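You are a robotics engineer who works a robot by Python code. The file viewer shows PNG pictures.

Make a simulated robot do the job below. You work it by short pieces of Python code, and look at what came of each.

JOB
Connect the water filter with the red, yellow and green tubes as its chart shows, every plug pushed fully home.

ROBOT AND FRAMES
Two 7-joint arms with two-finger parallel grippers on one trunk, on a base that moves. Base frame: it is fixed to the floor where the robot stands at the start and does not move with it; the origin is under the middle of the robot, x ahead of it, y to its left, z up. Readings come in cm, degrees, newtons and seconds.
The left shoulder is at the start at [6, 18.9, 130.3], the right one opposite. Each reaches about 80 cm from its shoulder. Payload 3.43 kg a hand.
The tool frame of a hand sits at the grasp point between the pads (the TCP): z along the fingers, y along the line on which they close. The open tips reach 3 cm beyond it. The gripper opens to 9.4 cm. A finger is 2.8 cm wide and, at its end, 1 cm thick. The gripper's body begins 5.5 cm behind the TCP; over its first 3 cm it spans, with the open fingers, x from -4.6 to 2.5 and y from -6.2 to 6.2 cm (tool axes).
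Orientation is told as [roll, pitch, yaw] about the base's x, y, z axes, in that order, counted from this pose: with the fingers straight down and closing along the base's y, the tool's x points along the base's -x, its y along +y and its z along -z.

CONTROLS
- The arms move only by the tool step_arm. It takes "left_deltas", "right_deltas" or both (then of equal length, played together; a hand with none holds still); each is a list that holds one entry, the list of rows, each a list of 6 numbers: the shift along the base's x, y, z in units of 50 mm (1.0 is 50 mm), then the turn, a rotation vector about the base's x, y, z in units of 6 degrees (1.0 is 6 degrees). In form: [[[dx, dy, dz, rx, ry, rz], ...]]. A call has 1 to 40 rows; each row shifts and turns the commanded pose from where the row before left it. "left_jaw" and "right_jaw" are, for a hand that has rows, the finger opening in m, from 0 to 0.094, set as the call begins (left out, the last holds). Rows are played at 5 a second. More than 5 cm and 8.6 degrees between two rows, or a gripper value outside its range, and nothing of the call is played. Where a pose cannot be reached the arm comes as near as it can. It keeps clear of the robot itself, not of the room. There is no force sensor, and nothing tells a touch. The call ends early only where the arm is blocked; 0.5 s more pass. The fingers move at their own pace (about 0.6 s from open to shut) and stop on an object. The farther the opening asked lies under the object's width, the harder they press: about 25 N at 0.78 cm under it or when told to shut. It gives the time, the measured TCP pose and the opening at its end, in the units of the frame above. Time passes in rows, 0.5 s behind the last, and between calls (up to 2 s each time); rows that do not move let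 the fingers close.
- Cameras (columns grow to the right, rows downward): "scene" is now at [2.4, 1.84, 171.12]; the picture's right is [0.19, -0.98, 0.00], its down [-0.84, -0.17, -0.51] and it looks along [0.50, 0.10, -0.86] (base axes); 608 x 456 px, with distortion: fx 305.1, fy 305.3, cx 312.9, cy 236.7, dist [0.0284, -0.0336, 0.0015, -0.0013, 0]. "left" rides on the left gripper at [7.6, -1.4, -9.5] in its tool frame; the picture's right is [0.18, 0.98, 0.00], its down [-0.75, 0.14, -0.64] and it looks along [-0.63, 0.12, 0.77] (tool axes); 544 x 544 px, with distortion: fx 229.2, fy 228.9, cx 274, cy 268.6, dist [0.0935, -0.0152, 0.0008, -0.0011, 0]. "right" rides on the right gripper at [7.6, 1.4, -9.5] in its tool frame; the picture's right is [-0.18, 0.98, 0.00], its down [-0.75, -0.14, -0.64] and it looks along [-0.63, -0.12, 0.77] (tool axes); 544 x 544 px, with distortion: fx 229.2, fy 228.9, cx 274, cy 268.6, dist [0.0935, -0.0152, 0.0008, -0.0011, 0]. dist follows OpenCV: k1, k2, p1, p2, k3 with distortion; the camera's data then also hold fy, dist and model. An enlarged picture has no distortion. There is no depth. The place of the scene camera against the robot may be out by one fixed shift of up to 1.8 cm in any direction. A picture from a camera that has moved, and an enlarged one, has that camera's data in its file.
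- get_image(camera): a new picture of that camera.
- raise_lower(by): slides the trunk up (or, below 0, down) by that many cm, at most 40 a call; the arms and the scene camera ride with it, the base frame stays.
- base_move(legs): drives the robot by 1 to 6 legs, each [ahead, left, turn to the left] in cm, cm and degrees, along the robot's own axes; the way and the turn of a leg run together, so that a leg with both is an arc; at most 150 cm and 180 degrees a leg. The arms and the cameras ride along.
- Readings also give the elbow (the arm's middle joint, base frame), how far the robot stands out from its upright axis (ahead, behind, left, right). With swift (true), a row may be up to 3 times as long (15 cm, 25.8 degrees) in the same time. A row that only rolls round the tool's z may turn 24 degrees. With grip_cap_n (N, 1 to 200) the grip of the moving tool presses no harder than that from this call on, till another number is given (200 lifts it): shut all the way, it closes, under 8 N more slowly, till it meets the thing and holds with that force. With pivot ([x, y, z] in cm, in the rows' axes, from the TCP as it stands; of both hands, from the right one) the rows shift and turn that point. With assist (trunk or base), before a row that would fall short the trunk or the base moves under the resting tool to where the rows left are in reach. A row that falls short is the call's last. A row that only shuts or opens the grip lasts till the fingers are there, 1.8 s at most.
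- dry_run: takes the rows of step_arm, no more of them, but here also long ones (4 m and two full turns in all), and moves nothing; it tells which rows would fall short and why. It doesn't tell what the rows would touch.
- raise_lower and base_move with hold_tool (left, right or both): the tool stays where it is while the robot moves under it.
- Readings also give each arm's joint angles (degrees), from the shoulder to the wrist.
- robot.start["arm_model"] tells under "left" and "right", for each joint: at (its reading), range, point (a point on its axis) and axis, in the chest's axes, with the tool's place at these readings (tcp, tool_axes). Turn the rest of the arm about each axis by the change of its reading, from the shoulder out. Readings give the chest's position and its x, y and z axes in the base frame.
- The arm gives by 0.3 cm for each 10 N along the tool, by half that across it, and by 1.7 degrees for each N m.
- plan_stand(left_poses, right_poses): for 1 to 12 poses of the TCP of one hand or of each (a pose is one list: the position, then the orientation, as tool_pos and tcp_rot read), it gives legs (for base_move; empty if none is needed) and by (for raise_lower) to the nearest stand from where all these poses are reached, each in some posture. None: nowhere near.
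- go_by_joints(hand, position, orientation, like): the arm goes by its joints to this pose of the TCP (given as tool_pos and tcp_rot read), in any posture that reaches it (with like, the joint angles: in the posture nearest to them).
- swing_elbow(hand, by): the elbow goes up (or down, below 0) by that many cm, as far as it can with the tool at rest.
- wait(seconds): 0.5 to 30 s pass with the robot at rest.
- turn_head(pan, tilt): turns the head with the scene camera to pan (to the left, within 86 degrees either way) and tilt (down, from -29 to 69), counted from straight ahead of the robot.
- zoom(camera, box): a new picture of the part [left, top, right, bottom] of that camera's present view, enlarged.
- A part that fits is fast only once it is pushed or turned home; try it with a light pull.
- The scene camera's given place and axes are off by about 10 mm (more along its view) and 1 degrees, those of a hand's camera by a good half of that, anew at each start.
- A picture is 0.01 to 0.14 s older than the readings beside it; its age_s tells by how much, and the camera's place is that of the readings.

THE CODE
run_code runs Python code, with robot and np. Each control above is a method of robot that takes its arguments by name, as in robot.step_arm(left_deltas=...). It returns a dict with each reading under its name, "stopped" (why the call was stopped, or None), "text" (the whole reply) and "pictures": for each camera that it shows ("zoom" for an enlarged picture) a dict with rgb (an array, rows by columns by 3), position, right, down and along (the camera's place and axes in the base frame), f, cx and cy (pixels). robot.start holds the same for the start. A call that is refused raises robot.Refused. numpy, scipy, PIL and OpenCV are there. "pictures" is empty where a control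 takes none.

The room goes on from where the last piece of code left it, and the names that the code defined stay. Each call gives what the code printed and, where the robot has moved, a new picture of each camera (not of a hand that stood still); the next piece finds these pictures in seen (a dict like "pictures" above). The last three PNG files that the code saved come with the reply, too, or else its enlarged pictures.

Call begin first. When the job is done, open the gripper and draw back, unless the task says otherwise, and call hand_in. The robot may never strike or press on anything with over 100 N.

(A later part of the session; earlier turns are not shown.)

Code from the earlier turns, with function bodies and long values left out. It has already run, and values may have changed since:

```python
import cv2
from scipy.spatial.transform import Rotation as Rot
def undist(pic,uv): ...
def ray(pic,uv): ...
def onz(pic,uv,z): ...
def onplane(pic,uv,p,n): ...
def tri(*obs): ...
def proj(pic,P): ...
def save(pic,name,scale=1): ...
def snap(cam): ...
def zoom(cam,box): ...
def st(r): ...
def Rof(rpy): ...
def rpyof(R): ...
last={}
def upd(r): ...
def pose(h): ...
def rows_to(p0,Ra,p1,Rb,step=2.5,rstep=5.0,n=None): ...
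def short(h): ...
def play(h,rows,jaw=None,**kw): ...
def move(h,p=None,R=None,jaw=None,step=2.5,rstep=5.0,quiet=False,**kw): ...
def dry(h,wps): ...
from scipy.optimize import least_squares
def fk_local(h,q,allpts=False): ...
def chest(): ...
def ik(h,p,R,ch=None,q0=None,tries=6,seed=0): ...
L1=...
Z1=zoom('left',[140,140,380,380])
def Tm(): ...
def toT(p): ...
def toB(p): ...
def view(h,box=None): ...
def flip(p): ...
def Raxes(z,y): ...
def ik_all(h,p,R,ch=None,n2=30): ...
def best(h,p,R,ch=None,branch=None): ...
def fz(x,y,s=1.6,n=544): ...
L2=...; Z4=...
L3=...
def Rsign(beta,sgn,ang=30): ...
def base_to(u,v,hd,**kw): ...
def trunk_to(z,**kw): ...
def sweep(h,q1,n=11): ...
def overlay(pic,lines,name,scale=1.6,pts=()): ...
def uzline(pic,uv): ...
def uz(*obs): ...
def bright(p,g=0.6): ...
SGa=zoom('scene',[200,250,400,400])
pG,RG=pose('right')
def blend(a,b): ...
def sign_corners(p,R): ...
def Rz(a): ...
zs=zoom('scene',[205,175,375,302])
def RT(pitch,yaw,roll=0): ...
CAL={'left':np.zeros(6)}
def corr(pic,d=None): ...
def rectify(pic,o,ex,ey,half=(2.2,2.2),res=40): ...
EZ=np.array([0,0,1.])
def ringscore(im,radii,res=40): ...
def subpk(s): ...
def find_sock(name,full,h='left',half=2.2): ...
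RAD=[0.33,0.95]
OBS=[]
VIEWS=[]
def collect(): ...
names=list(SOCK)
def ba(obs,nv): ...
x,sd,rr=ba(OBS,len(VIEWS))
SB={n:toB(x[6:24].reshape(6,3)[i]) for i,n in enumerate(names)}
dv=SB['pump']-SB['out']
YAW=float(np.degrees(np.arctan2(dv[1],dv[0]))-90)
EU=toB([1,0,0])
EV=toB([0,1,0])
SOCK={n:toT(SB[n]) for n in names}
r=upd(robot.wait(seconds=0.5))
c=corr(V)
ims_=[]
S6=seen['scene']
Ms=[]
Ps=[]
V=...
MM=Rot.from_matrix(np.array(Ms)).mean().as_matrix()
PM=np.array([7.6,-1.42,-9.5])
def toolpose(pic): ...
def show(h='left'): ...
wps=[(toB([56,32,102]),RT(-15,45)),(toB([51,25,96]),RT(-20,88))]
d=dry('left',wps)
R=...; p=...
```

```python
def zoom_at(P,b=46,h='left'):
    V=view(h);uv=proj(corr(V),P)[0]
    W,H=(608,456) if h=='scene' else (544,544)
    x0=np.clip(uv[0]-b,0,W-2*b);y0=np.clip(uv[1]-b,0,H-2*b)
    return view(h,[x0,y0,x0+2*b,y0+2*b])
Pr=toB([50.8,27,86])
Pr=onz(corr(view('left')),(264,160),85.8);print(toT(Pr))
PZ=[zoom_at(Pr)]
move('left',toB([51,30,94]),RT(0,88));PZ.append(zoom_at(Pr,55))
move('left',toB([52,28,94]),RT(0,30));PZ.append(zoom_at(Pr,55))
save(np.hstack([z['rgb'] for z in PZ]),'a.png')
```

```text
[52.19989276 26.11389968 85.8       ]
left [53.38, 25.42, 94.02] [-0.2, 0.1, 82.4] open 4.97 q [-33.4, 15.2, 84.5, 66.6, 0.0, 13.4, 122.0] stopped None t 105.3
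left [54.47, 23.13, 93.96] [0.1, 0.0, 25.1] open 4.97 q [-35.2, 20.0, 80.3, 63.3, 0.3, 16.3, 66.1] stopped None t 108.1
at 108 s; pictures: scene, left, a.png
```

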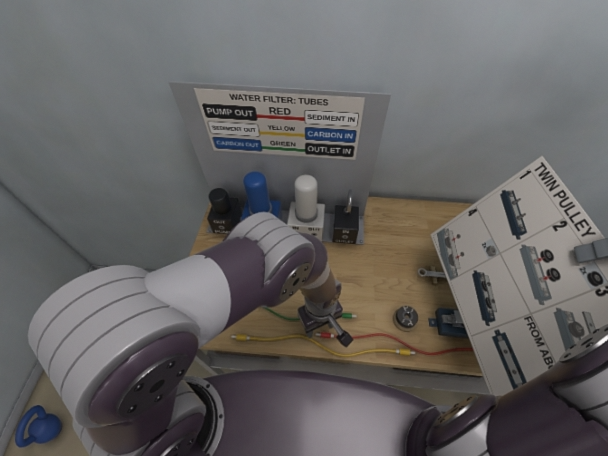

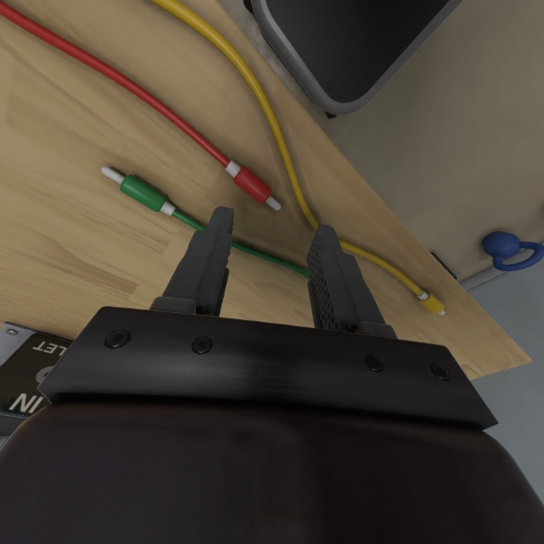

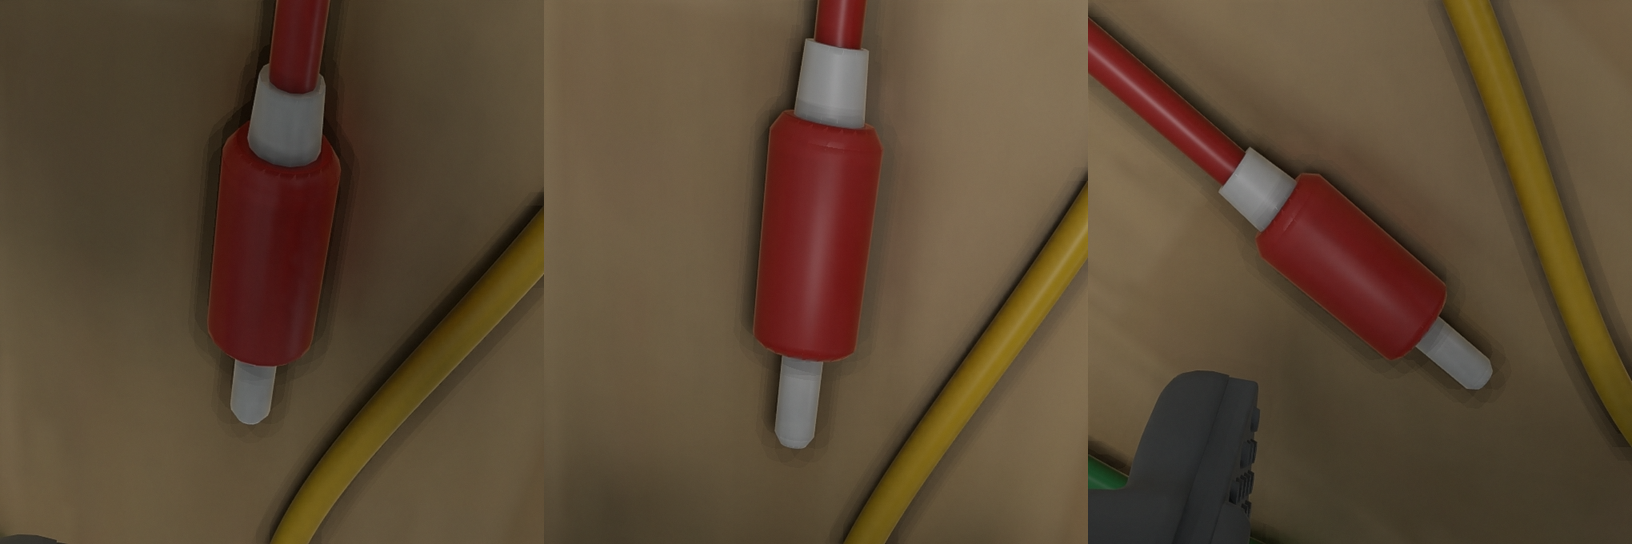

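```python
from scipy.ndimage import map_coordinates
DIM=dict(rb=0.8,Lb=3.0,rp=0.3,Lp=1.4,Lc=0.9)
def axis_of(yaw,el): 
    a,e=np.radians([yaw,el]);return toB([np.cos(a)*np.cos(e),np.sin(a)*np.cos(e),np.sin(e)])
TH=np.linspace(0,2*np.pi,48,endpoint=False)
def parts3d(F,ax,D):
    e1=np.cross(ax,[0,0,1]);e1/=np.linalg.norm(e1);e2=np.cross(ax,e1);circ=np.outer(np.cos(TH),e1)+np.outer(np.sin(TH),e2)
    prof={'pin':[(0,D['rp']),(D['Lp']-.18,D['rp']),(D['Lp'],D['rp']*.65)],
          'body':[(0,D['rb']*.84),(-.17,D['rb']),(-D['Lb']+.28,D['rb']),(-D['Lb'],D['rb']*.78)],
          'col':[(-D['Lb'],.5),(-D['Lb']-D['Lc'],.42)]}
    return {k:np.vstack([F+s*ax+r*circ for s,r in v]) for k,v in prof.items()}
def pj(c,P):
    if c.get('dist') is not None: return proj(c,P)
    C=(P-c['position'])@np.stack([c['right'],c['down'],c['along']],1);return C[:,:2]/C[:,2:]*c['f']+[c['cx'],c['cy']]
def fgscore(rgb,part,col):
    f=cv2.GaussianBlur(rgb.astype(np.float32),(0,0),1.0)+2;r,g,b=f[...,0],f[...,1],f[...,2];s=r+g+b
    if part=='body':
        if col=='red': return np.clip(((r-g)/s-0.15)/0.15,0,1)
        if col=='green': return np.clip(((g-r)/s-0.02)/0.15,0,1)
        if col=='yellow': return np.clip(((g-b)/s-0.16)/0.12,0,1)*(r>g)
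    return None
def edges(c,F,ax,D,col,k,use=('pin','body'),mask=None):
    P3=parts3d(F,ax,D);H={n:cv2.convexHull(pj(c,P).astype(np.float32)).reshape(-1,2) for n,P in P3.items()}
    img=cv2.GaussianBlur(c['rgb'].astype(np.float32),(0,0),1.0);out=[]
    for n in use:
        h=H[n];cen=h.mean(0);seg=np.roll(h,-1,0)-h;L=np.linalg.norm(seg,axis=1);cum=np.r_[0,np.cumsum(L)]
        fg=fgscore(c['rgb'],n,col)
        for s in np.arange(0,cum[-1],max(3,cum[-1]/(90 if n=='body' else 45))):
            i=np.searchsorted(cum,s,'right')-1;p=h[i]+seg[i]*(s-cum[i])/L[i];nr=np.array([seg[i][1],-seg[i][0]])/L[i]
            if nr@(p-cen)<0: nr=-nr
            if any(cv2.pointPolygonTest(H[m].reshape(-1,1,2),(float(p[0]),float(p[1])),True)>-3 for m in H if m!=n): continue
            if not(k+2<p[0]<c['rgb'].shape[1]-k-3 and k+2<p[1]<c['rgb'].shape[0]-k-3): continue
            if mask is not None and not mask(n,p): continue
            t=np.arange(-k,k+.01,0.5);q=p+np.outer(t,nr)
            if fg is not None:
                v=map_coordinates(fg,[q[:,1],q[:,0]],order=1);g=-(v[4:]-v[:-4]);thr=0.25
            else:
                v=np.stack([map_coordinates(img[...,j],[q[:,1],q[:,0]],order=1) for j in range(3)],1)
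                g=np.abs(v[4:,2]-v[:-4,2])*(1 if col=='any' else (v[:-4,2]>v[4:,2]));thr=6
            g=g*np.exp(-.5*(t[2:-2]/(k*1.2))**2);j=np.argmax(g)
            if g[j]>thr:
                w=np.clip(g[max(0,j-3):j+4]-g[j]*.6,0,None);tt=(t[2:-2][max(0,j-3):j+4]*w).sum()/w.sum()
                out.append((n,p+tt*nr,nr))
    return out,H
def fitplug(pics,Ft,yaw,el,col,free=('x','y','z','yaw','el'),D=None,ks=(14,8,4,3),prior=None,use=('pin','body'),out=None,mask=None):
    D=dict(DIM if D is None else D);v=dict(x=Ft[0],y=Ft[1],z=Ft[2],yaw=yaw,el=el,**D);cs=[corr(p) for p in pics]
    def unpack(x):
        w=dict(v);w.update(zip(free,x));return toB([w['x'],w['y'],w['z']]),axis_of(w['yaw'],w['el']),w
    x=np.array([v[k] for k in free],float)
    for k in ks:
        F,ax,w=unpack(x);E=[edges(c,F,ax,w,col,k,use,mask)[0] for c in cs]
        def res(x):
            F,ax,w=unpack(x);P3=parts3d(F,ax,w);r=[]
            for c,e in zip(cs,E):
                for n in use:
                    ee=[a for a in e if a[0]==n]
                    if not ee: continue
                    q=pj(c,P3[n]);N=np.array([a[2] for a in ee]);Q=np.array([a[1] for a in ee])
                    r.append((q@N.T).max(0)-(Q*N).sum(1))
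            if prior: r.append(prior(F,ax,w))
            return np.concatenate(r)
        s=least_squares(res,x,loss='soft_l1',f_scale=1.0,diff_step=1e-5);x=s.x
    F,ax,w=unpack(x);ims=[]
    for c,e in zip(cs,E):
        im=bright(c,.7).copy()
        for n,P in parts3d(F,ax,w).items(): cv2.polylines(im,[np.round(cv2.convexHull(pj(c,P).astype(np.float32))*16).astype(np.int32)],True,(0,255,255),1,cv2.LINE_AA,4)
        for a in e: im[int(round(a[1][1])),int(round(a[1][0]))]=(255,0,255)
        ims.append(im)
    if out: save(np.hstack(ims),out)
    print('fit',{k:round(float(w[k]),2) for k in dict.fromkeys(('x','y','z','yaw','el')+tuple(free))},'med res',np.median(np.abs(s.fun)).round(2),'n',len(s.fun))
    return F,ax,w
cs=[corr(z) for z in PZ]
tip,e=tri((cs[0],(250,412)),(cs[1],(793-544,440)),(cs[2],(1482-1088,378)));print(toT(tip),e)
back,e=tri((cs[0],(295,80)),(cs[1],(838-544,46)),(cs[2],(1235-1088,170)));print(toT(back),e)
dd=toT(tip-back);yaw0=np.degrees(np.arctan2(dd[1],dd[0]));print(np.linalg.norm(dd),yaw0)
F,ax,w=fitplug(PZ,toT(tip)-dd/np.linalg.norm(dd)*1.4,yaw0,0,'red',free=('x','y','z','yaw','el','rb','Lb','rp','Lp','Lc'),use=('pin','body','col'),ks=(20,14,8,4,3),out='a.png')
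```

```text
[52.27703465 28.5981594  85.79133999] [0.04, 0.08, 0.11]
[52.2435115  23.65727199 85.8620741 ] [0.04, 0.1, 0.12]
4.941507412650067 89.61126301510987
fit {'x': 52.26, 'y': 27.12, 'z': 85.97, 'yaw': 89.87, 'el': -0.11, 'rb': 0.73, 'Lb': 2.8, 'rp': 0.3, 'Lp': 1.38, 'Lc': 0.73} med res 0.33 n 331
at 108 s; pictures: a.png
```

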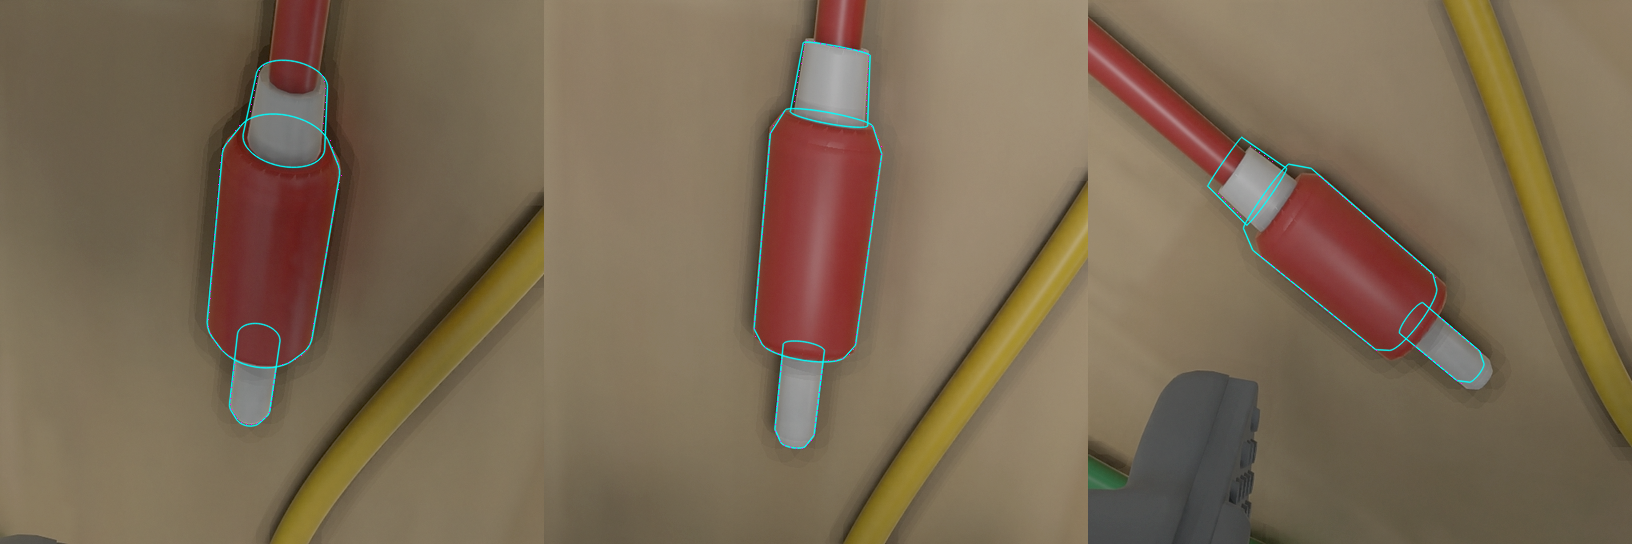

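```python
move('left',toB([52,27,96]),RT(-10,60),jaw=0.0);play('left',[[0]*6]*2);short('left')
FC=view('left',[222,200,332,310]);oc=last['left_opening']
play('left',[[0]*6]*5,jaw=0.094);oo=last['left_opening']
FA=view('left',[140,170,232,262]);FB=view('left',[310,200,402,292])
def tool2img(pic,Pt):
    p,R=toolpose(pic);return pj(corr(pic),p+np.array(Pt,float).reshape(-1,3)@R.T)
def drawtool(pic,lines):
    im=bright(pic,.55).copy()
    for L in lines: cv2.polylines(im,[np.round(tool2img(pic,L)*16).astype(np.int32)],False,(255,0,255),1,cv2.LINE_AA,4)
    return im
pad=lambda y:[[1.15,y,-3],[1.15,y,2.7],[-1.15,y,2.7],[-1.15,y,-3]]
save(np.hstack([drawtool(FA,[pad(-4.7)]),drawtool(FC,[pad(0)]),drawtool(FB,[pad(4.7)])]),'a.png');print(oc,oo)
```

```text
left [54.13, 22.4, 96.08] [-0.5, -9.9, 55.2] open 0.0 q [-42.9, 15.0, 85.4, 58.1, -23.4, 25.0, 125.8] stopped None t 109.8
left [54.14, 22.41, 96.05] [-0.6, -9.9, 55.0] open 0.0 q [-42.9, 15.1, 85.4, 58.2, -23.4, 25.1, 125.6] stopped None t 110.3
0.0 9.38
at 112 s; pictures: scene, left, a.png
```

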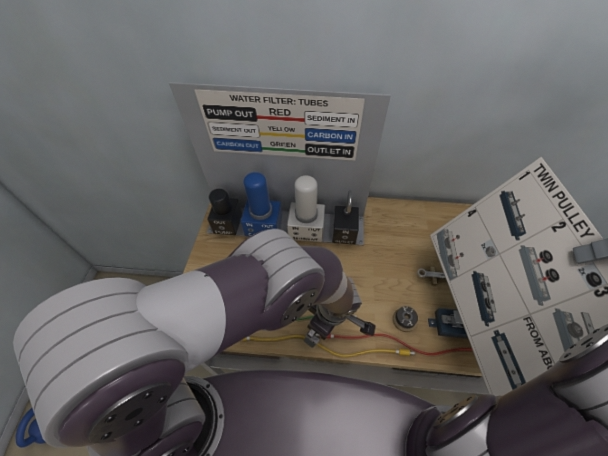

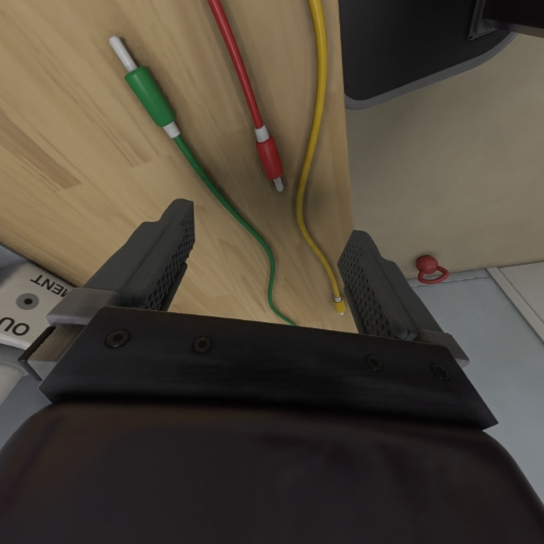

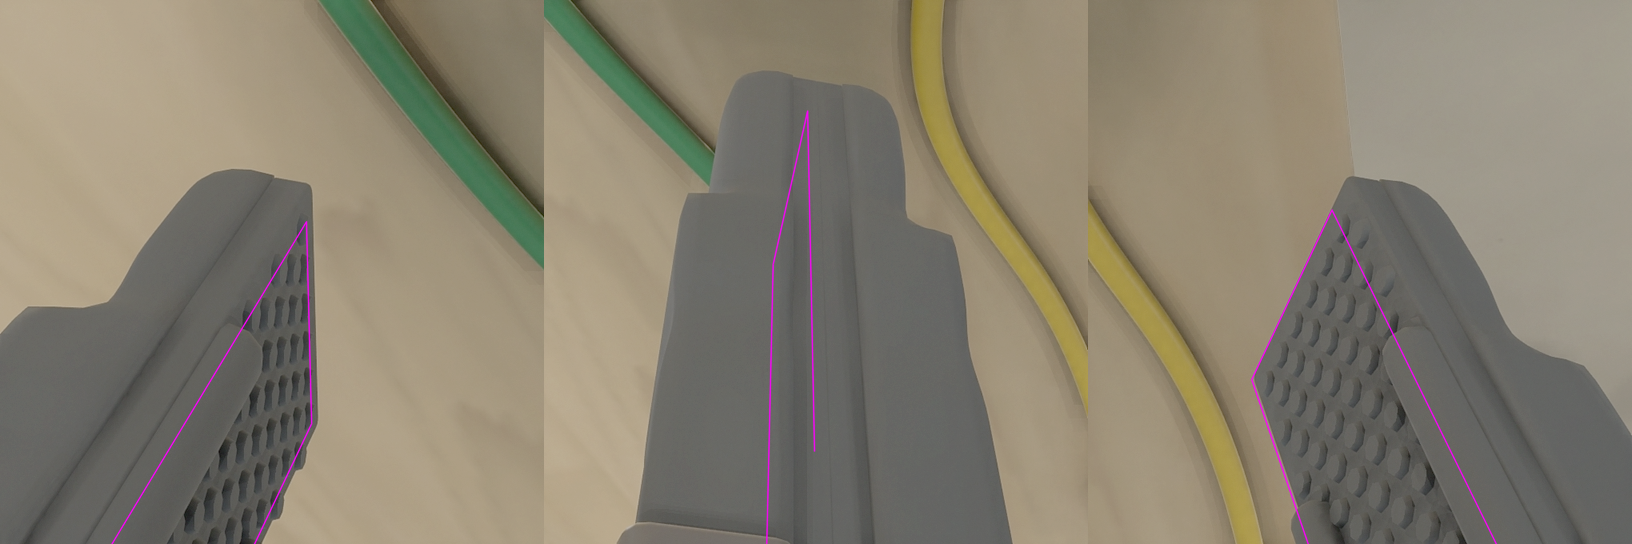

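```python
DIM.update(rb=0.73,Lb=2.8,rp=0.29,Lp=1.38,Lc=0.75)
PZ.append(zoom_at(toB([52.26,26,86]),50))
POB=[]
for z in PZ:
    F1,ax1,w1=fitplug([z],[52.26,27.12,85.95],89.9,0,'red',free=('x','y','yaw'),ks=(20,14,8,4,3))
    POB.append((z,pj(corr(z),np.array([F1+ax1*1.2,F1-ax1*2.6]))))
FOB=[(FA,(274,174),-1,9.38),(FC,(793-544,74),-1,0),(FC,(843-544,84),1,0),(FB,(1380-1088,179),1,9.38)]
FOB2=[(FA,(317,428),-1,9.38),(FB,(1253-1088,380),1,9.38)]
nv=len(VIEWS)+len(PZ)
def res(x):
    d=x[:6];S=x[6:24].reshape(6,3);Q=x[24:30].reshape(2,3);f=x[30:36];E=x[36:].reshape(nv,6);r=[]
    for o in OBS:
        c=corr(o['pic'],d+E[o['view']]);P=toB(S[names.index(o['name'])])
        r+=list((pj(c,P[None])[0]-o['uv'])/o['pic']['f']*np.linalg.norm(P-c['position'])/0.005)
    for i,(z,uv) in enumerate(POB):
        c=corr(z,d+E[len(VIEWS)+i]);P=np.array([toB(q) for q in Q]);r+=list(((pj(c,P)-uv)/z['f']*18/0.02).ravel())
    for lst,(fx,fz_,t) in ((FOB,f[:3]),(FOB2,f[3:])):
        for z,uv,s,wd in lst:
            p,R=toolpose(z);c=corr(z,d);r+=list((pj(c,(p+R@[fx,s*(wd/2+t),fz_])[None])[0]-uv)/z['f']*14/0.02)
    return np.r_[r,f[5]/0.05,(f[1]-f[4])/0.05,(f[0]+f[3])/0.08,(f[1]-2.9)/0.2,d[:3]/0.4,d[3:]/0.5,(E[:,:3]/0.04).ravel(),(E[:,3:]/0.07).ravel()]
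x0=np.r_[CAL['left'],np.array([SOCK[n] for n in names]).ravel(),52.26,28.3,85.95,52.26,24.5,85.95,1.3,2.8,.15,-1.2,2.8,0,np.zeros(6*nv)]
s=least_squares(res,x0);x=s.x;sd=np.sqrt(np.diag(np.linalg.inv(s.jac.T@s.jac)))
print('cam',x[:6].round(3),sd[:6].round(3));print(x[6:30].reshape(-1,3).round(2),sd[6:9].round(2));print('finger',x[30:36].round(2));print(x[36:].reshape(-1,6).round(2));print(2*s.cost,len(s.fun)-len(x))
```

```text
fit {'x': 52.26, 'y': 27.12, 'z': 85.95, 'yaw': 90.04, 'el': 0.0} med res 0.4 n 91
fit {'x': 52.26, 'y': 27.13, 'z': 85.95, 'yaw': 90.02, 'el': 0.0} med res 0.29 n 105
fit {'x': 52.27, 'y': 27.31, 'z': 85.95, 'yaw': 89.88, 'el': 0.0} med res 0.3 n 103
fit {'x': 52.18, 'y': 27.21, 'z': 85.95, 'yaw': 90.03, 'el': 0.0} med res 0.23 n 101
cam [-0.072  0.11   0.06   0.29   0.676 -0.23 ] [0.028 0.072 0.07  0.063 0.1   0.074]
[[83.48 62.5  89.54]
 [83.47 52.84 89.53]
 [83.47 46.86 89.52]
 [83.45 37.87 89.51]
 [83.45 31.87 89.51]
 [83.44 21.78 89.5 ]
 [52.31 28.46 86.  ]
 [52.31 24.67 85.97]] [0.07 0.04 0.09]
finger [ 1.46  2.71  0.31 -1.33  2.73  0.01]
[[-0.01  0.03 -0.04 -0.04 -0.06  0.02]
 [ 0.03  0.02  0.   -0.01  0.    0.04]
 [-0.05  0.    0.04  0.01  0.02  0.01]
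 [-0.04 -0.05 -0.06  0.04  0.01  0.  ]
 [ 0.04  0.05 -0.   -0.06  0.01  0.  ]
 [ 0.06 -0.03 -0.02  0.02  0.09 -0.07]
 [ 0.01 -0.02 -0.03 -0.01  0.05  0.08]
 [ 0.03 -0.03  0.07  0.08  0.01 -0.07]
 [-0.03 -0.01 -0.01  0.02 -0.05 -0.03]
 [-0.01  0.02  0.01 -0.02 -0.01 -0.01]
 [-0.01  0.02  0.01 -0.03 -0.01 -0.01]
 [-0.   -0.05 -0.02  0.06 -0.    0.  ]
 [-0.03  0.    0.   -0.   -0.03 -0.01]]
51.875283707266604 74
at 112 s; pictures: 218_zoom.png
```

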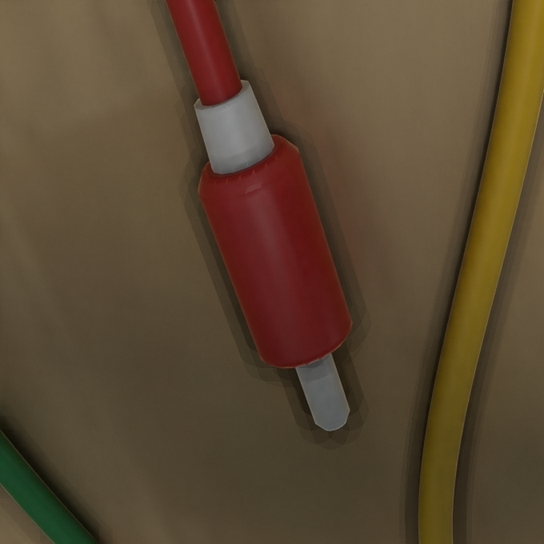

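```python
CAL['left']=x[:6].copy();SOCK={n:x[6:24].reshape(6,3)[i].copy() for i,n in enumerate(names)}
UF=83.46;ZP=85.98;ZT=85.25
for k,(a,b) in dict(pumptop=((222,318),None),).items(): pass
c1=corr(Z1);c4=corr(Z4)
# pump cylinder: silhouette rays -> centre and radius in plan
def plan_circle(obs):
    def f(x):
        r=[]
        for c,uv in obs:
            o,d=ray(c,uv);o=toT(o)[:2];d=toT(d)[:2];d/=np.linalg.norm(d);e=x[:2]-o;r.append(abs(e[0]*d[1]-e[1]*d[0])-x[2])
        return r
    s=least_squares(f,[88,toT(onplane(obs[0][0],obs[0][1],toB([88,0,0]),EU))[1]-2,3]);return s.x.round(2),s.fun.round(2)
print('pump',plan_circle([(c1,fz(157,400)),(c1,fz(287,400)),(c4,fz(170,250)),(corr(VIEWS[0]),(278,318)),(corr(VIEWS[0]),(320,320))]))
print('carbon',plan_circle([(c1,fz(357,300)),(c1,fz(476,300)),(c4,fz(227,150)),(c4,fz(357,150)),(corr(VIEWS[-1]),(269,310)),(corr(VIEWS[-1]),(310,312))]))
print('spout tip',toT(tri((zs,(759/1.5,292/1.5)),(SGa,(411,92)))[0]))
def tp():
    p,R=toolpose(snap('left'));return p,R
def goto(p,R,jaw=None,step=2.0,rstep=5,tol=0.06,iters=3,quiet=False):
    p=np.array(p,float)
    for i in range(iters):
        p0,Ra=tp();e=np.linalg.norm(p-p0);a=np.linalg.norm(Rot.from_matrix(R@Ra.T).as_rotvec(degrees=True))
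        if i>0 and e<tol and a<0.35: break
        r=play('left',rows_to(p0,Ra,p,R,step,rstep)+[[0]*6],jaw if i==0 else None)
        if r['stopped']: break
    p0,Ra=tp()
    if not quiet: print('at',toT(p0).round(2),rpyof(Tm().T@Ra).round(1),'err',toT(p0-p).round(2),'open',last['left_opening'],'q',last['left_joint angles'])
    return p0,Ra
def grasp_pose(Ft,yaw,th=20,clear=0.08,back=0.18):
    t=np.radians(th);ff=1.35*np.cos(t)+2.75*np.sin(t)+back;zz=ZT+clear+1.4*np.sin(t)+2.75*np.cos(t)
    p=toB(Ft)-axis_of(yaw,0)*ff;p[2]=zz;return p,RT(-th,yaw)
F,ax,w=fitplug(PZ,[52.3,27.2,85.98],90,0,'red',free=('x','y','yaw'))
Fr=toT(F);yr=w['yaw'];pg,Rgp=grasp_pose(Fr,yr)
goto(pg+[0,0,5],Rgp,jaw=0.028,iters=1)
goto(pg+[0,0,2],Rgp,step=1)
z=zoom_at(F-ax*1.2,60);F,ax,w=fitplug([z],Fr,yr,0,'red',free=('x','y','yaw'),out='a.png')
```

```text
pump (array([88.39, 62.57,  2.89]), array([ 0.05,  0.12, -0.06, -0.06, -0.05]))
carbon (array([88.29, 49.99,  3.23]), array([-0.09,  0.17,  0.1 , -0.14, -0.04, -0.01]))
spout tip [ 83.32930134  21.67135592 101.00649545]
fit {'x': 52.3, 'y': 27.24, 'z': 85.98, 'yaw': 89.91, 'el': 0.0} med res 0.82 n 309
at [52.27 24.87 93.38] [  0.3 -20.2  89.9] err [-0.02  0.01 -0.01] open 2.76 q [-47.5, 35.6, 75.2, 42.0, -18.9, 44.2, 154.0]
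at [52.27 24.9  90.41] [ -0.2 -19.9  90. ] err [-0.02  0.05  0.01] open 2.76 q [-47.6, 40.7, 74.3, 39.4, -19.8, 42.2, 155.1]
fit {'x': 52.32, 'y': 27.29, 'z': 85.98, 'yaw': 90.1, 'el': 0.0} med res 0.8 n 85
at 116 s; pictures: scene, left, a.png
```

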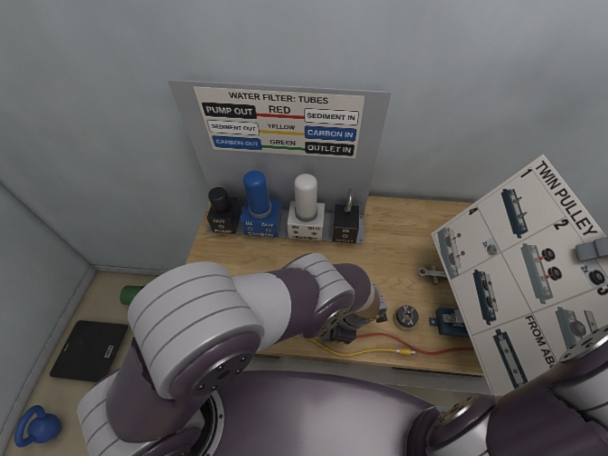

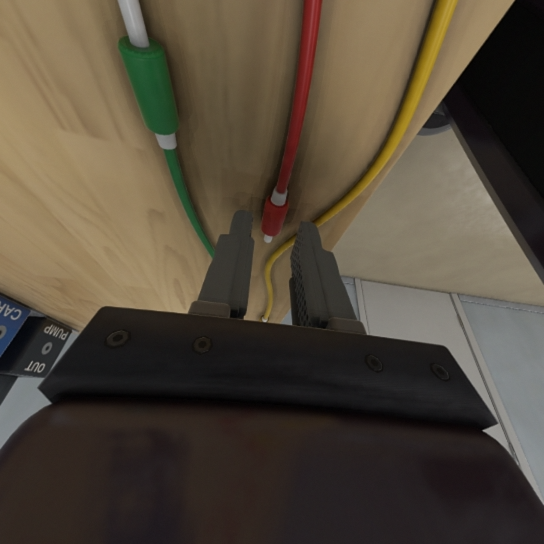

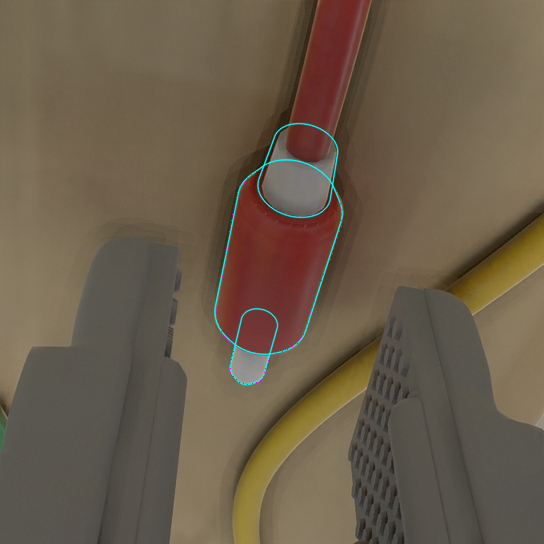

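```python
def intool(pic,F,ax):
    p,R=toolpose(pic);a=R.T@ax
    print('in tool F',(R.T@(F-p)).round(2),'lean',np.degrees(np.arctan2(a[2],-a[0])).round(1),'side',np.degrees(np.arcsin(a[1])).round(1));return R.T@(F-p),a
Fr=toT(F);pg,Rgp=grasp_pose(Fr,w['yaw'])
goto(pg,Rgp,step=0.6)
BOX=[226,200,322,296]
z0=view('left',BOX);F,ax,w=fitplug([z0],Fr,yr,0,'red',free=('x','y','yaw'));Ft0,at0=intool(z0,F,ax)
play('left',[[0]*6]*4,jaw=0.0);short('left')
z1=view('left',BOX);F,ax,w=fitplug([z1],toT(F),w['yaw'],0,'red',free=('x','y','yaw'),out='a.png',ks=(10,6,4,3));Ft1,at1=intool(z1,F,ax)
save(np.hstack([bright(z0),bright(z1)]),'b.png')
```

```text
at [52.37 24.78 88.29] [ -0.2 -20.2  90. ] err [ 0.05 -0.12 -0.11] open 2.76 q [-47.5, 46.5, 72.2, 36.4, -20.2, 41.7, 155.7]
fit {'x': 52.3, 'y': 27.04, 'z': 85.98, 'yaw': 90.08, 'el': 0.0} med res 0.67 n 82
in tool F [-1.33  0.09  2.94] lean 20.2 side 0.1
left [54.41, 20.09, 88.36] [-0.2, -20.2, 84.8] open 1.37 q [-47.5, 46.5, 72.2, 36.5, -20.2, 41.8, 155.6] stopped None t 119.4
fit {'x': 52.39, 'y': 27.1, 'z': 85.98, 'yaw': 89.44, 'el': 0.0} med res 0.98 n 43
in tool F [-1.38 -0.02  2.99] lean 20.2 side -0.5
at 119 s; pictures: scene, left, a.png, b.png
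```

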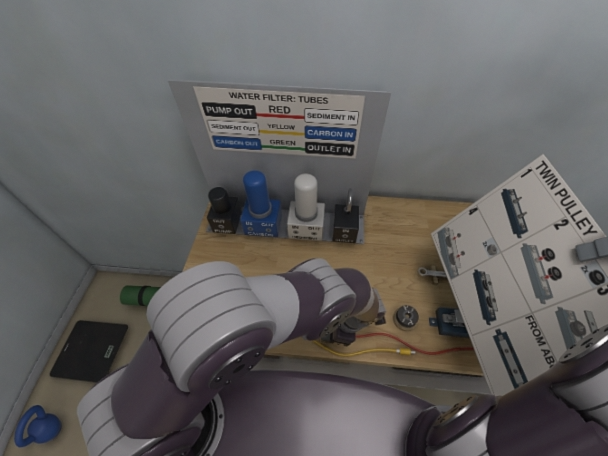

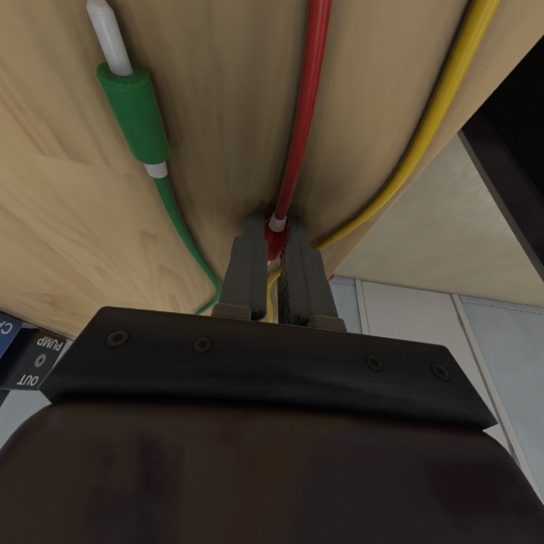

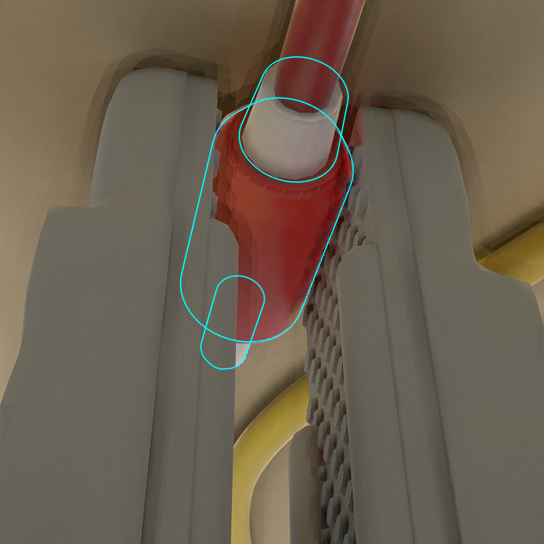

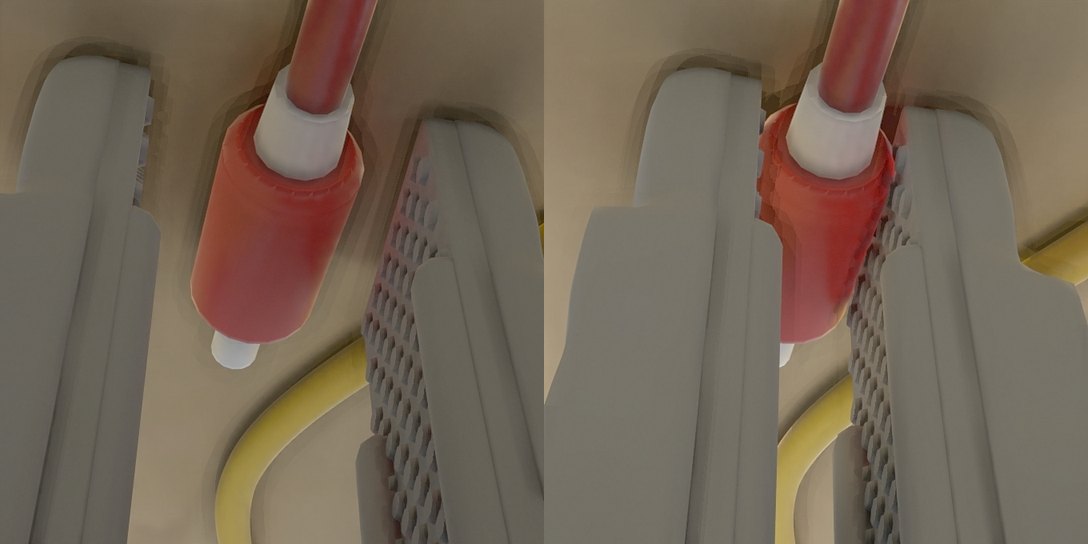

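```python
F,ax,w=fitplug(PZ+[z],[52.3,27.25,85.98],90,0,'red',free=('x','y','z','yaw','rb','Lb','rp','Lp'),ks=(8,4,3))
DIM.update({k:float(w[k]) for k in ('rb','Lb','rp','Lp')})
for zz in PZ+[z,z0]:
    F,ax,w=fitplug([zz],[52.3,27.2,85.98],90,0,'red',free=('x','y','z','yaw'),ks=(12,8,4,3))
Ft0,at0=intool(z0,F,ax)
goto(pg+[0,0,7],Rgp,step=1,iters=1)
z2=view('left',BOX);save(np.hstack([bright(z1),bright(z2)]),'b.png')
goto(toB([54,42,96]),RT(-20,75),step=1.5,iters=1)
```

```text
fit {'x': 52.3, 'y': 27.26, 'z': 85.98, 'yaw': 89.85, 'el': 0.0, 'rb': 0.73, 'Lb': 2.84, 'rp': 0.3, 'Lp': 1.37} med res 0.92 n 427
fit {'x': 52.3, 'y': 27.24, 'z': 85.99, 'yaw': 90.12, 'el': 0.0} med res 0.32 n 89
fit {'x': 52.3, 'y': 27.22, 'z': 86.03, 'yaw': 89.85, 'el': 0.0} med res 0.12 n 104
fit {'x': 52.39, 'y': 27.35, 'z': 85.94, 'yaw': 89.95, 'el': 0.0} med res 0.16 n 103
fit {'x': 52.27, 'y': 27.29, 'z': 86.0, 'yaw': 89.99, 'el': 0.0} med res 0.26 n 101
fit {'x': 52.31, 'y': 27.35, 'z': 85.94, 'yaw': 90.16, 'el': 0.0} med res 0.64 n 85
fit {'x': 52.28, 'y': 27.2, 'z': 85.88, 'yaw': 90.23, 'el': 0.0} med res 0.47 n 80
in tool F [-1.44  0.1   3.09] lean 20.1 side 0.3
at [52.51 24.95 95.41] [ -0.1 -19.7  90.4] err [0.19 0.05 0.02] open 1.37 q [-47.0, 28.8, 75.9, 46.7, -18.5, 44.8, 153.6]
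at [53.92 41.98 96.05] [ -0.  -20.3  75. ] err [-0.08 -0.02  0.05] open 1.37 q [-23.3, 9.9, 87.0, 70.1, -52.5, 25.5, 149.5]
at 124 s; pictures: scene, left, b.png
```

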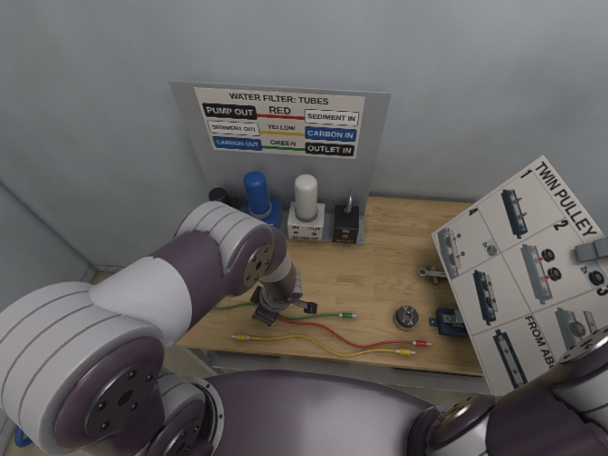

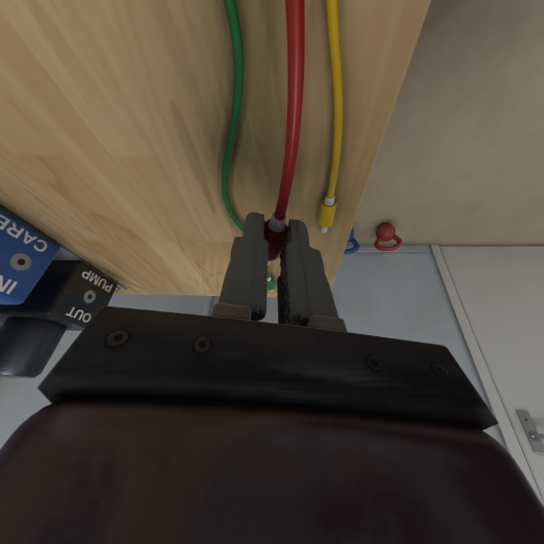

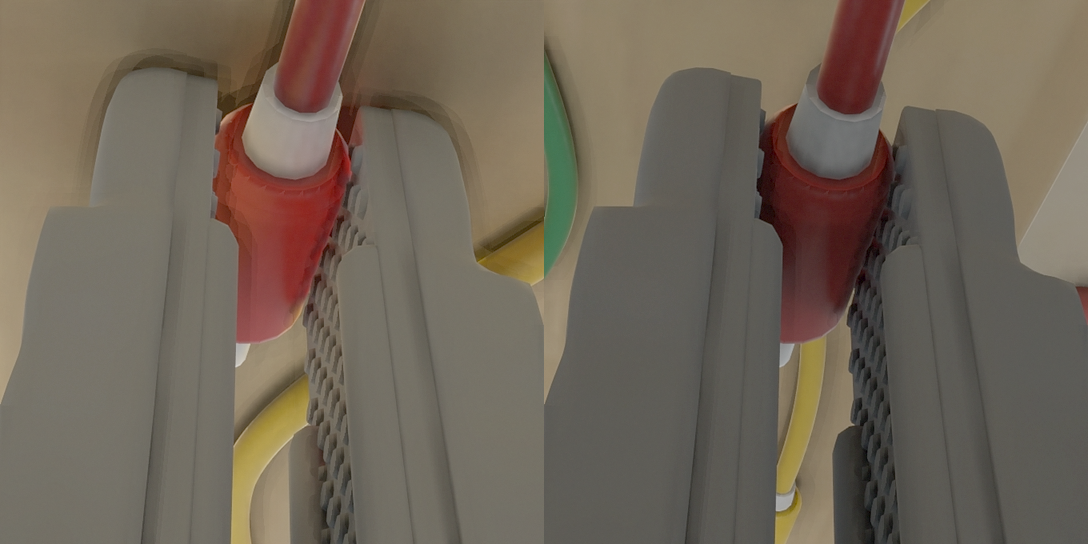

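```python
FT=np.array([-1.44,-0.01,3.09]);AT=np.array([-np.cos(np.radians(20.1)),0,np.sin(np.radians(20.1))])
goto(toB([59,53,96]),RT(-20,60),step=1.5,iters=1);s1=zoom('scene',[160,180,460,405])
goto(toB([67,60,95]),RT(-20,35),step=1.2,rstep=3,iters=1);s2=zoom('scene',[160,180,460,405])
save(np.hstack([s1['rgb'],s2['rgb']]),'a.png')
```

```text
at [59.01 52.98 96.08] [  0.2 -19.8  59.8] err [ 0.01 -0.02  0.08] open 1.37 q [1.6, 10.1, 86.2, 68.6, -74.7, 17.7, 131.8]
at [66.81 59.99 94.98] [  0.2 -20.1  34.9] err [-0.19 -0.01 -0.02] open 1.37 q [16.4, 29.5, 67.2, 64.0, -86.3, 6.8, 104.8]
at 129 s; pictures: scene, left, a.png
```

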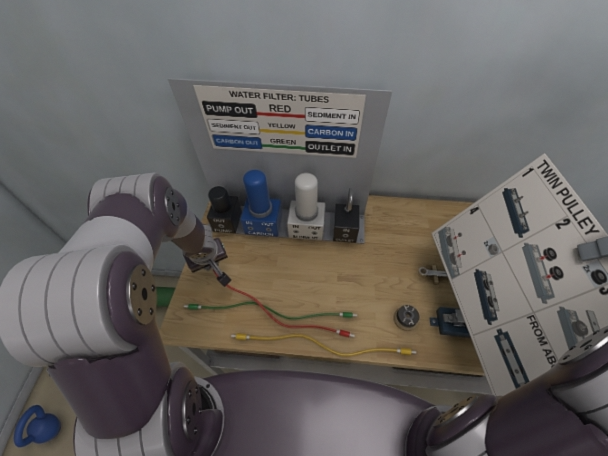

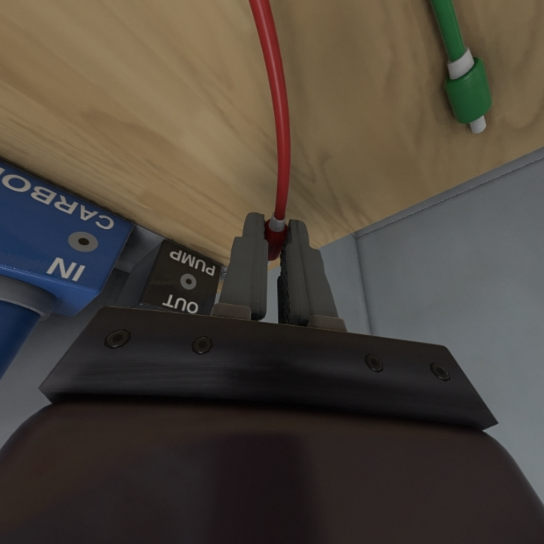

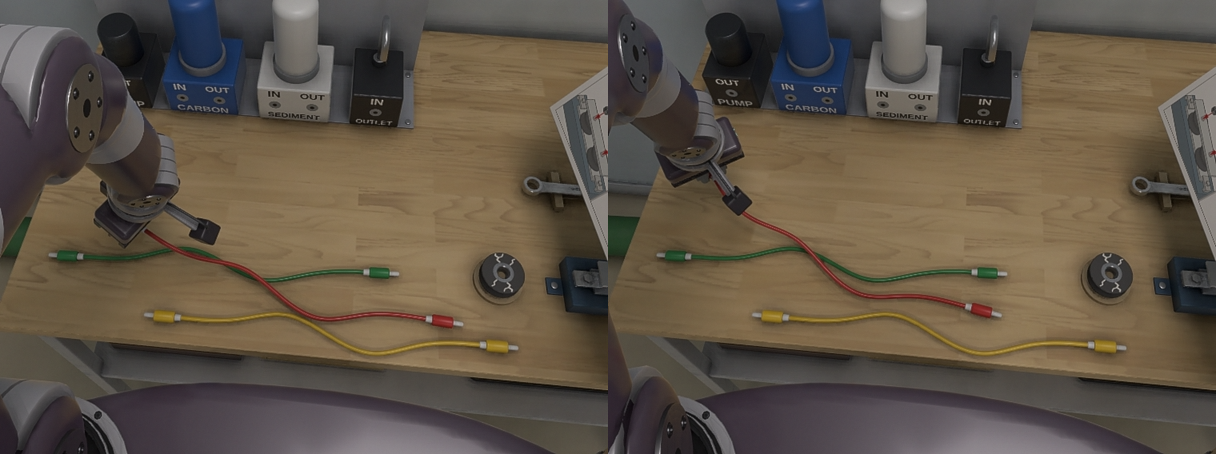

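```python
def ins_pose(name,gap,dv=0,dz=0,S=None):
    lean=np.degrees(np.arctan2(AT[2],-AT[0]));side=np.degrees(np.arcsin(AT[1]))
    R=RT(-lean,-side);S=SOCK[name] if S is None else S
    F=toB([S[0]-DIM['Lp']-gap,S[1]+dv,S[2]+dz]);return F-R@FT,R
def plug_now(pic):
    p,R=toolpose(pic);return p+R@FT,R@AT
def draw_state(pic,name,g=.55):
    c=corr(pic);im=bright(pic,g).copy();F,ax=plug_now(pic)
    for n,P in parts3d(F,ax,DIM).items():
        if n!='col': cv2.polylines(im,[np.round(cv2.convexHull(pj(c,P).astype(np.float32))*16).astype(np.int32)],True,(0,255,255),1,cv2.LINE_AA,4)
    for r in RAD:
        P=toB(SOCK[name])+r*(np.outer(np.cos(TH),EV)+np.outer(np.sin(TH),EZ));cv2.polylines(im,[np.round(pj(c,P)*16).astype(np.int32)],True,(255,0,255),1,cv2.LINE_AA,4)
    return im
goto(toB([73,62,94]),RT(-20,15),step=1.2,rstep=3,iters=1)
goto(*ins_pose('pump',3.0),step=1,rstep=3)
za=view('left',BOX);save(draw_state(za,'pump'),'a.png',1.4)
```

```text
at [73.28 62.25 93.96] [ -0.3 -20.   14.9] err [ 0.28  0.25 -0.04] open 1.37 q [20.4, 55.6, 27.6, 76.7, -93.3, -1.9, 89.1]
at [76.66 62.48 91.93] [ -0.  -20.2  -0.2] err [-0.04 -0.04 -0.01] open 1.37 q [21.6, 77.2, -3.8, 83.8, -117.2, -8.0, 97.8]
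at 135 s; pictures: scene, left, a.png
```

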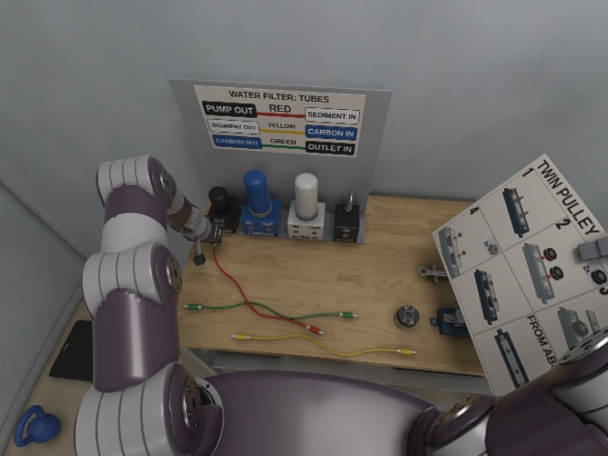

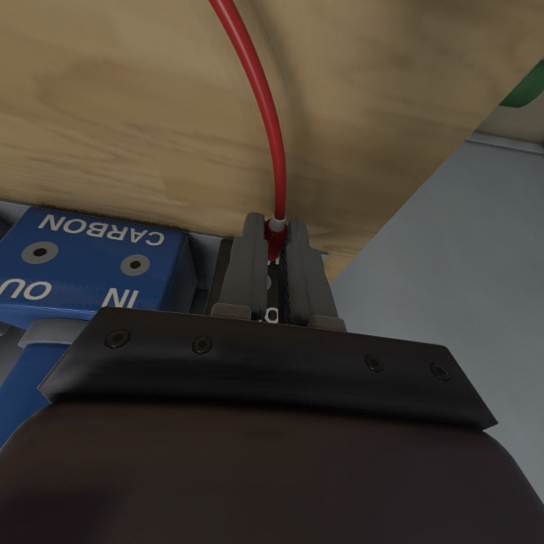

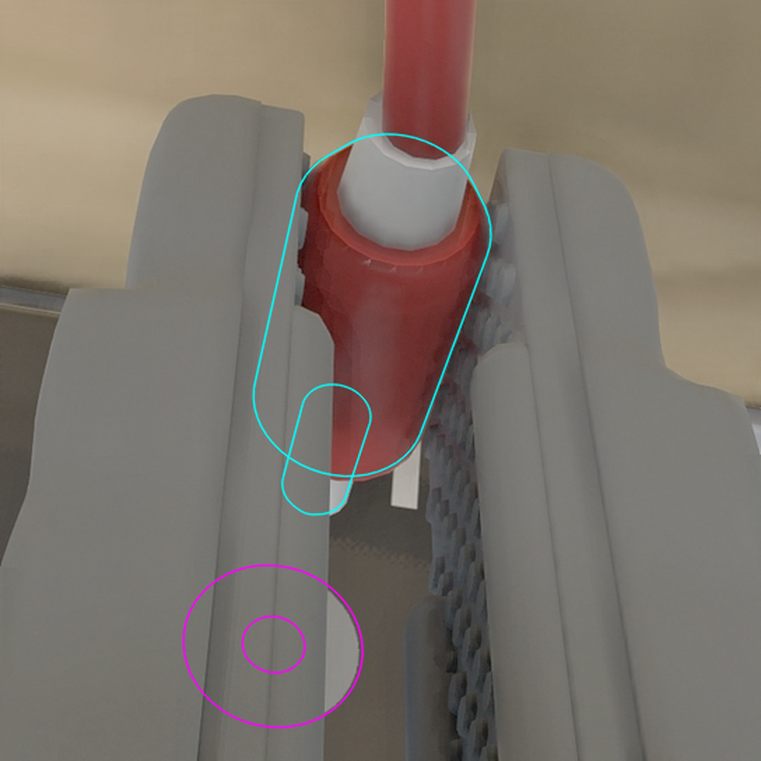

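```python
def sock_err(nm):
    V=view('left');o=find_sock(nm,V,half=1.6)
    if o is None: print(nm,'not in view');return None
    print(nm,'score',round(o['score'],2),'seen-model',(o['Q']-SOCK[nm]).round(2));return o
def report(name):
    z=view('left',BOX);F,ax=plug_now(z);tip=toT(F+ax*DIM['Lp'])-SOCK[name];print('tip-socket',tip.round(2),'axis',toT(ax).round(3),'open',last['left_opening']);return z
goto(*ins_pose('pump',0.3),step=0.7,tol=0.05,iters=4)
sock_err('cin');za=report('pump');save(draw_state(za,'pump'),'a.png',1.4)
zs1=zoom('scene',[180,195,260,255]);save(zs1,'b.png')
```

```text
at [79.4  62.62 91.78] [ -0.  -20.    0.1] err [ 0.    0.11 -0.17] open 1.37 q [20.4, 83.8, -10.8, 78.1, -146.0, -11.8, 128.4]
cin score 0.69 seen-model [ 0.    0.12 -0.03]
tip-socket [-0.3   0.11 -0.17] axis [ 1.     0.001 -0.001] open 1.37
at 139 s; pictures: scene, left, a.png, b.png
```

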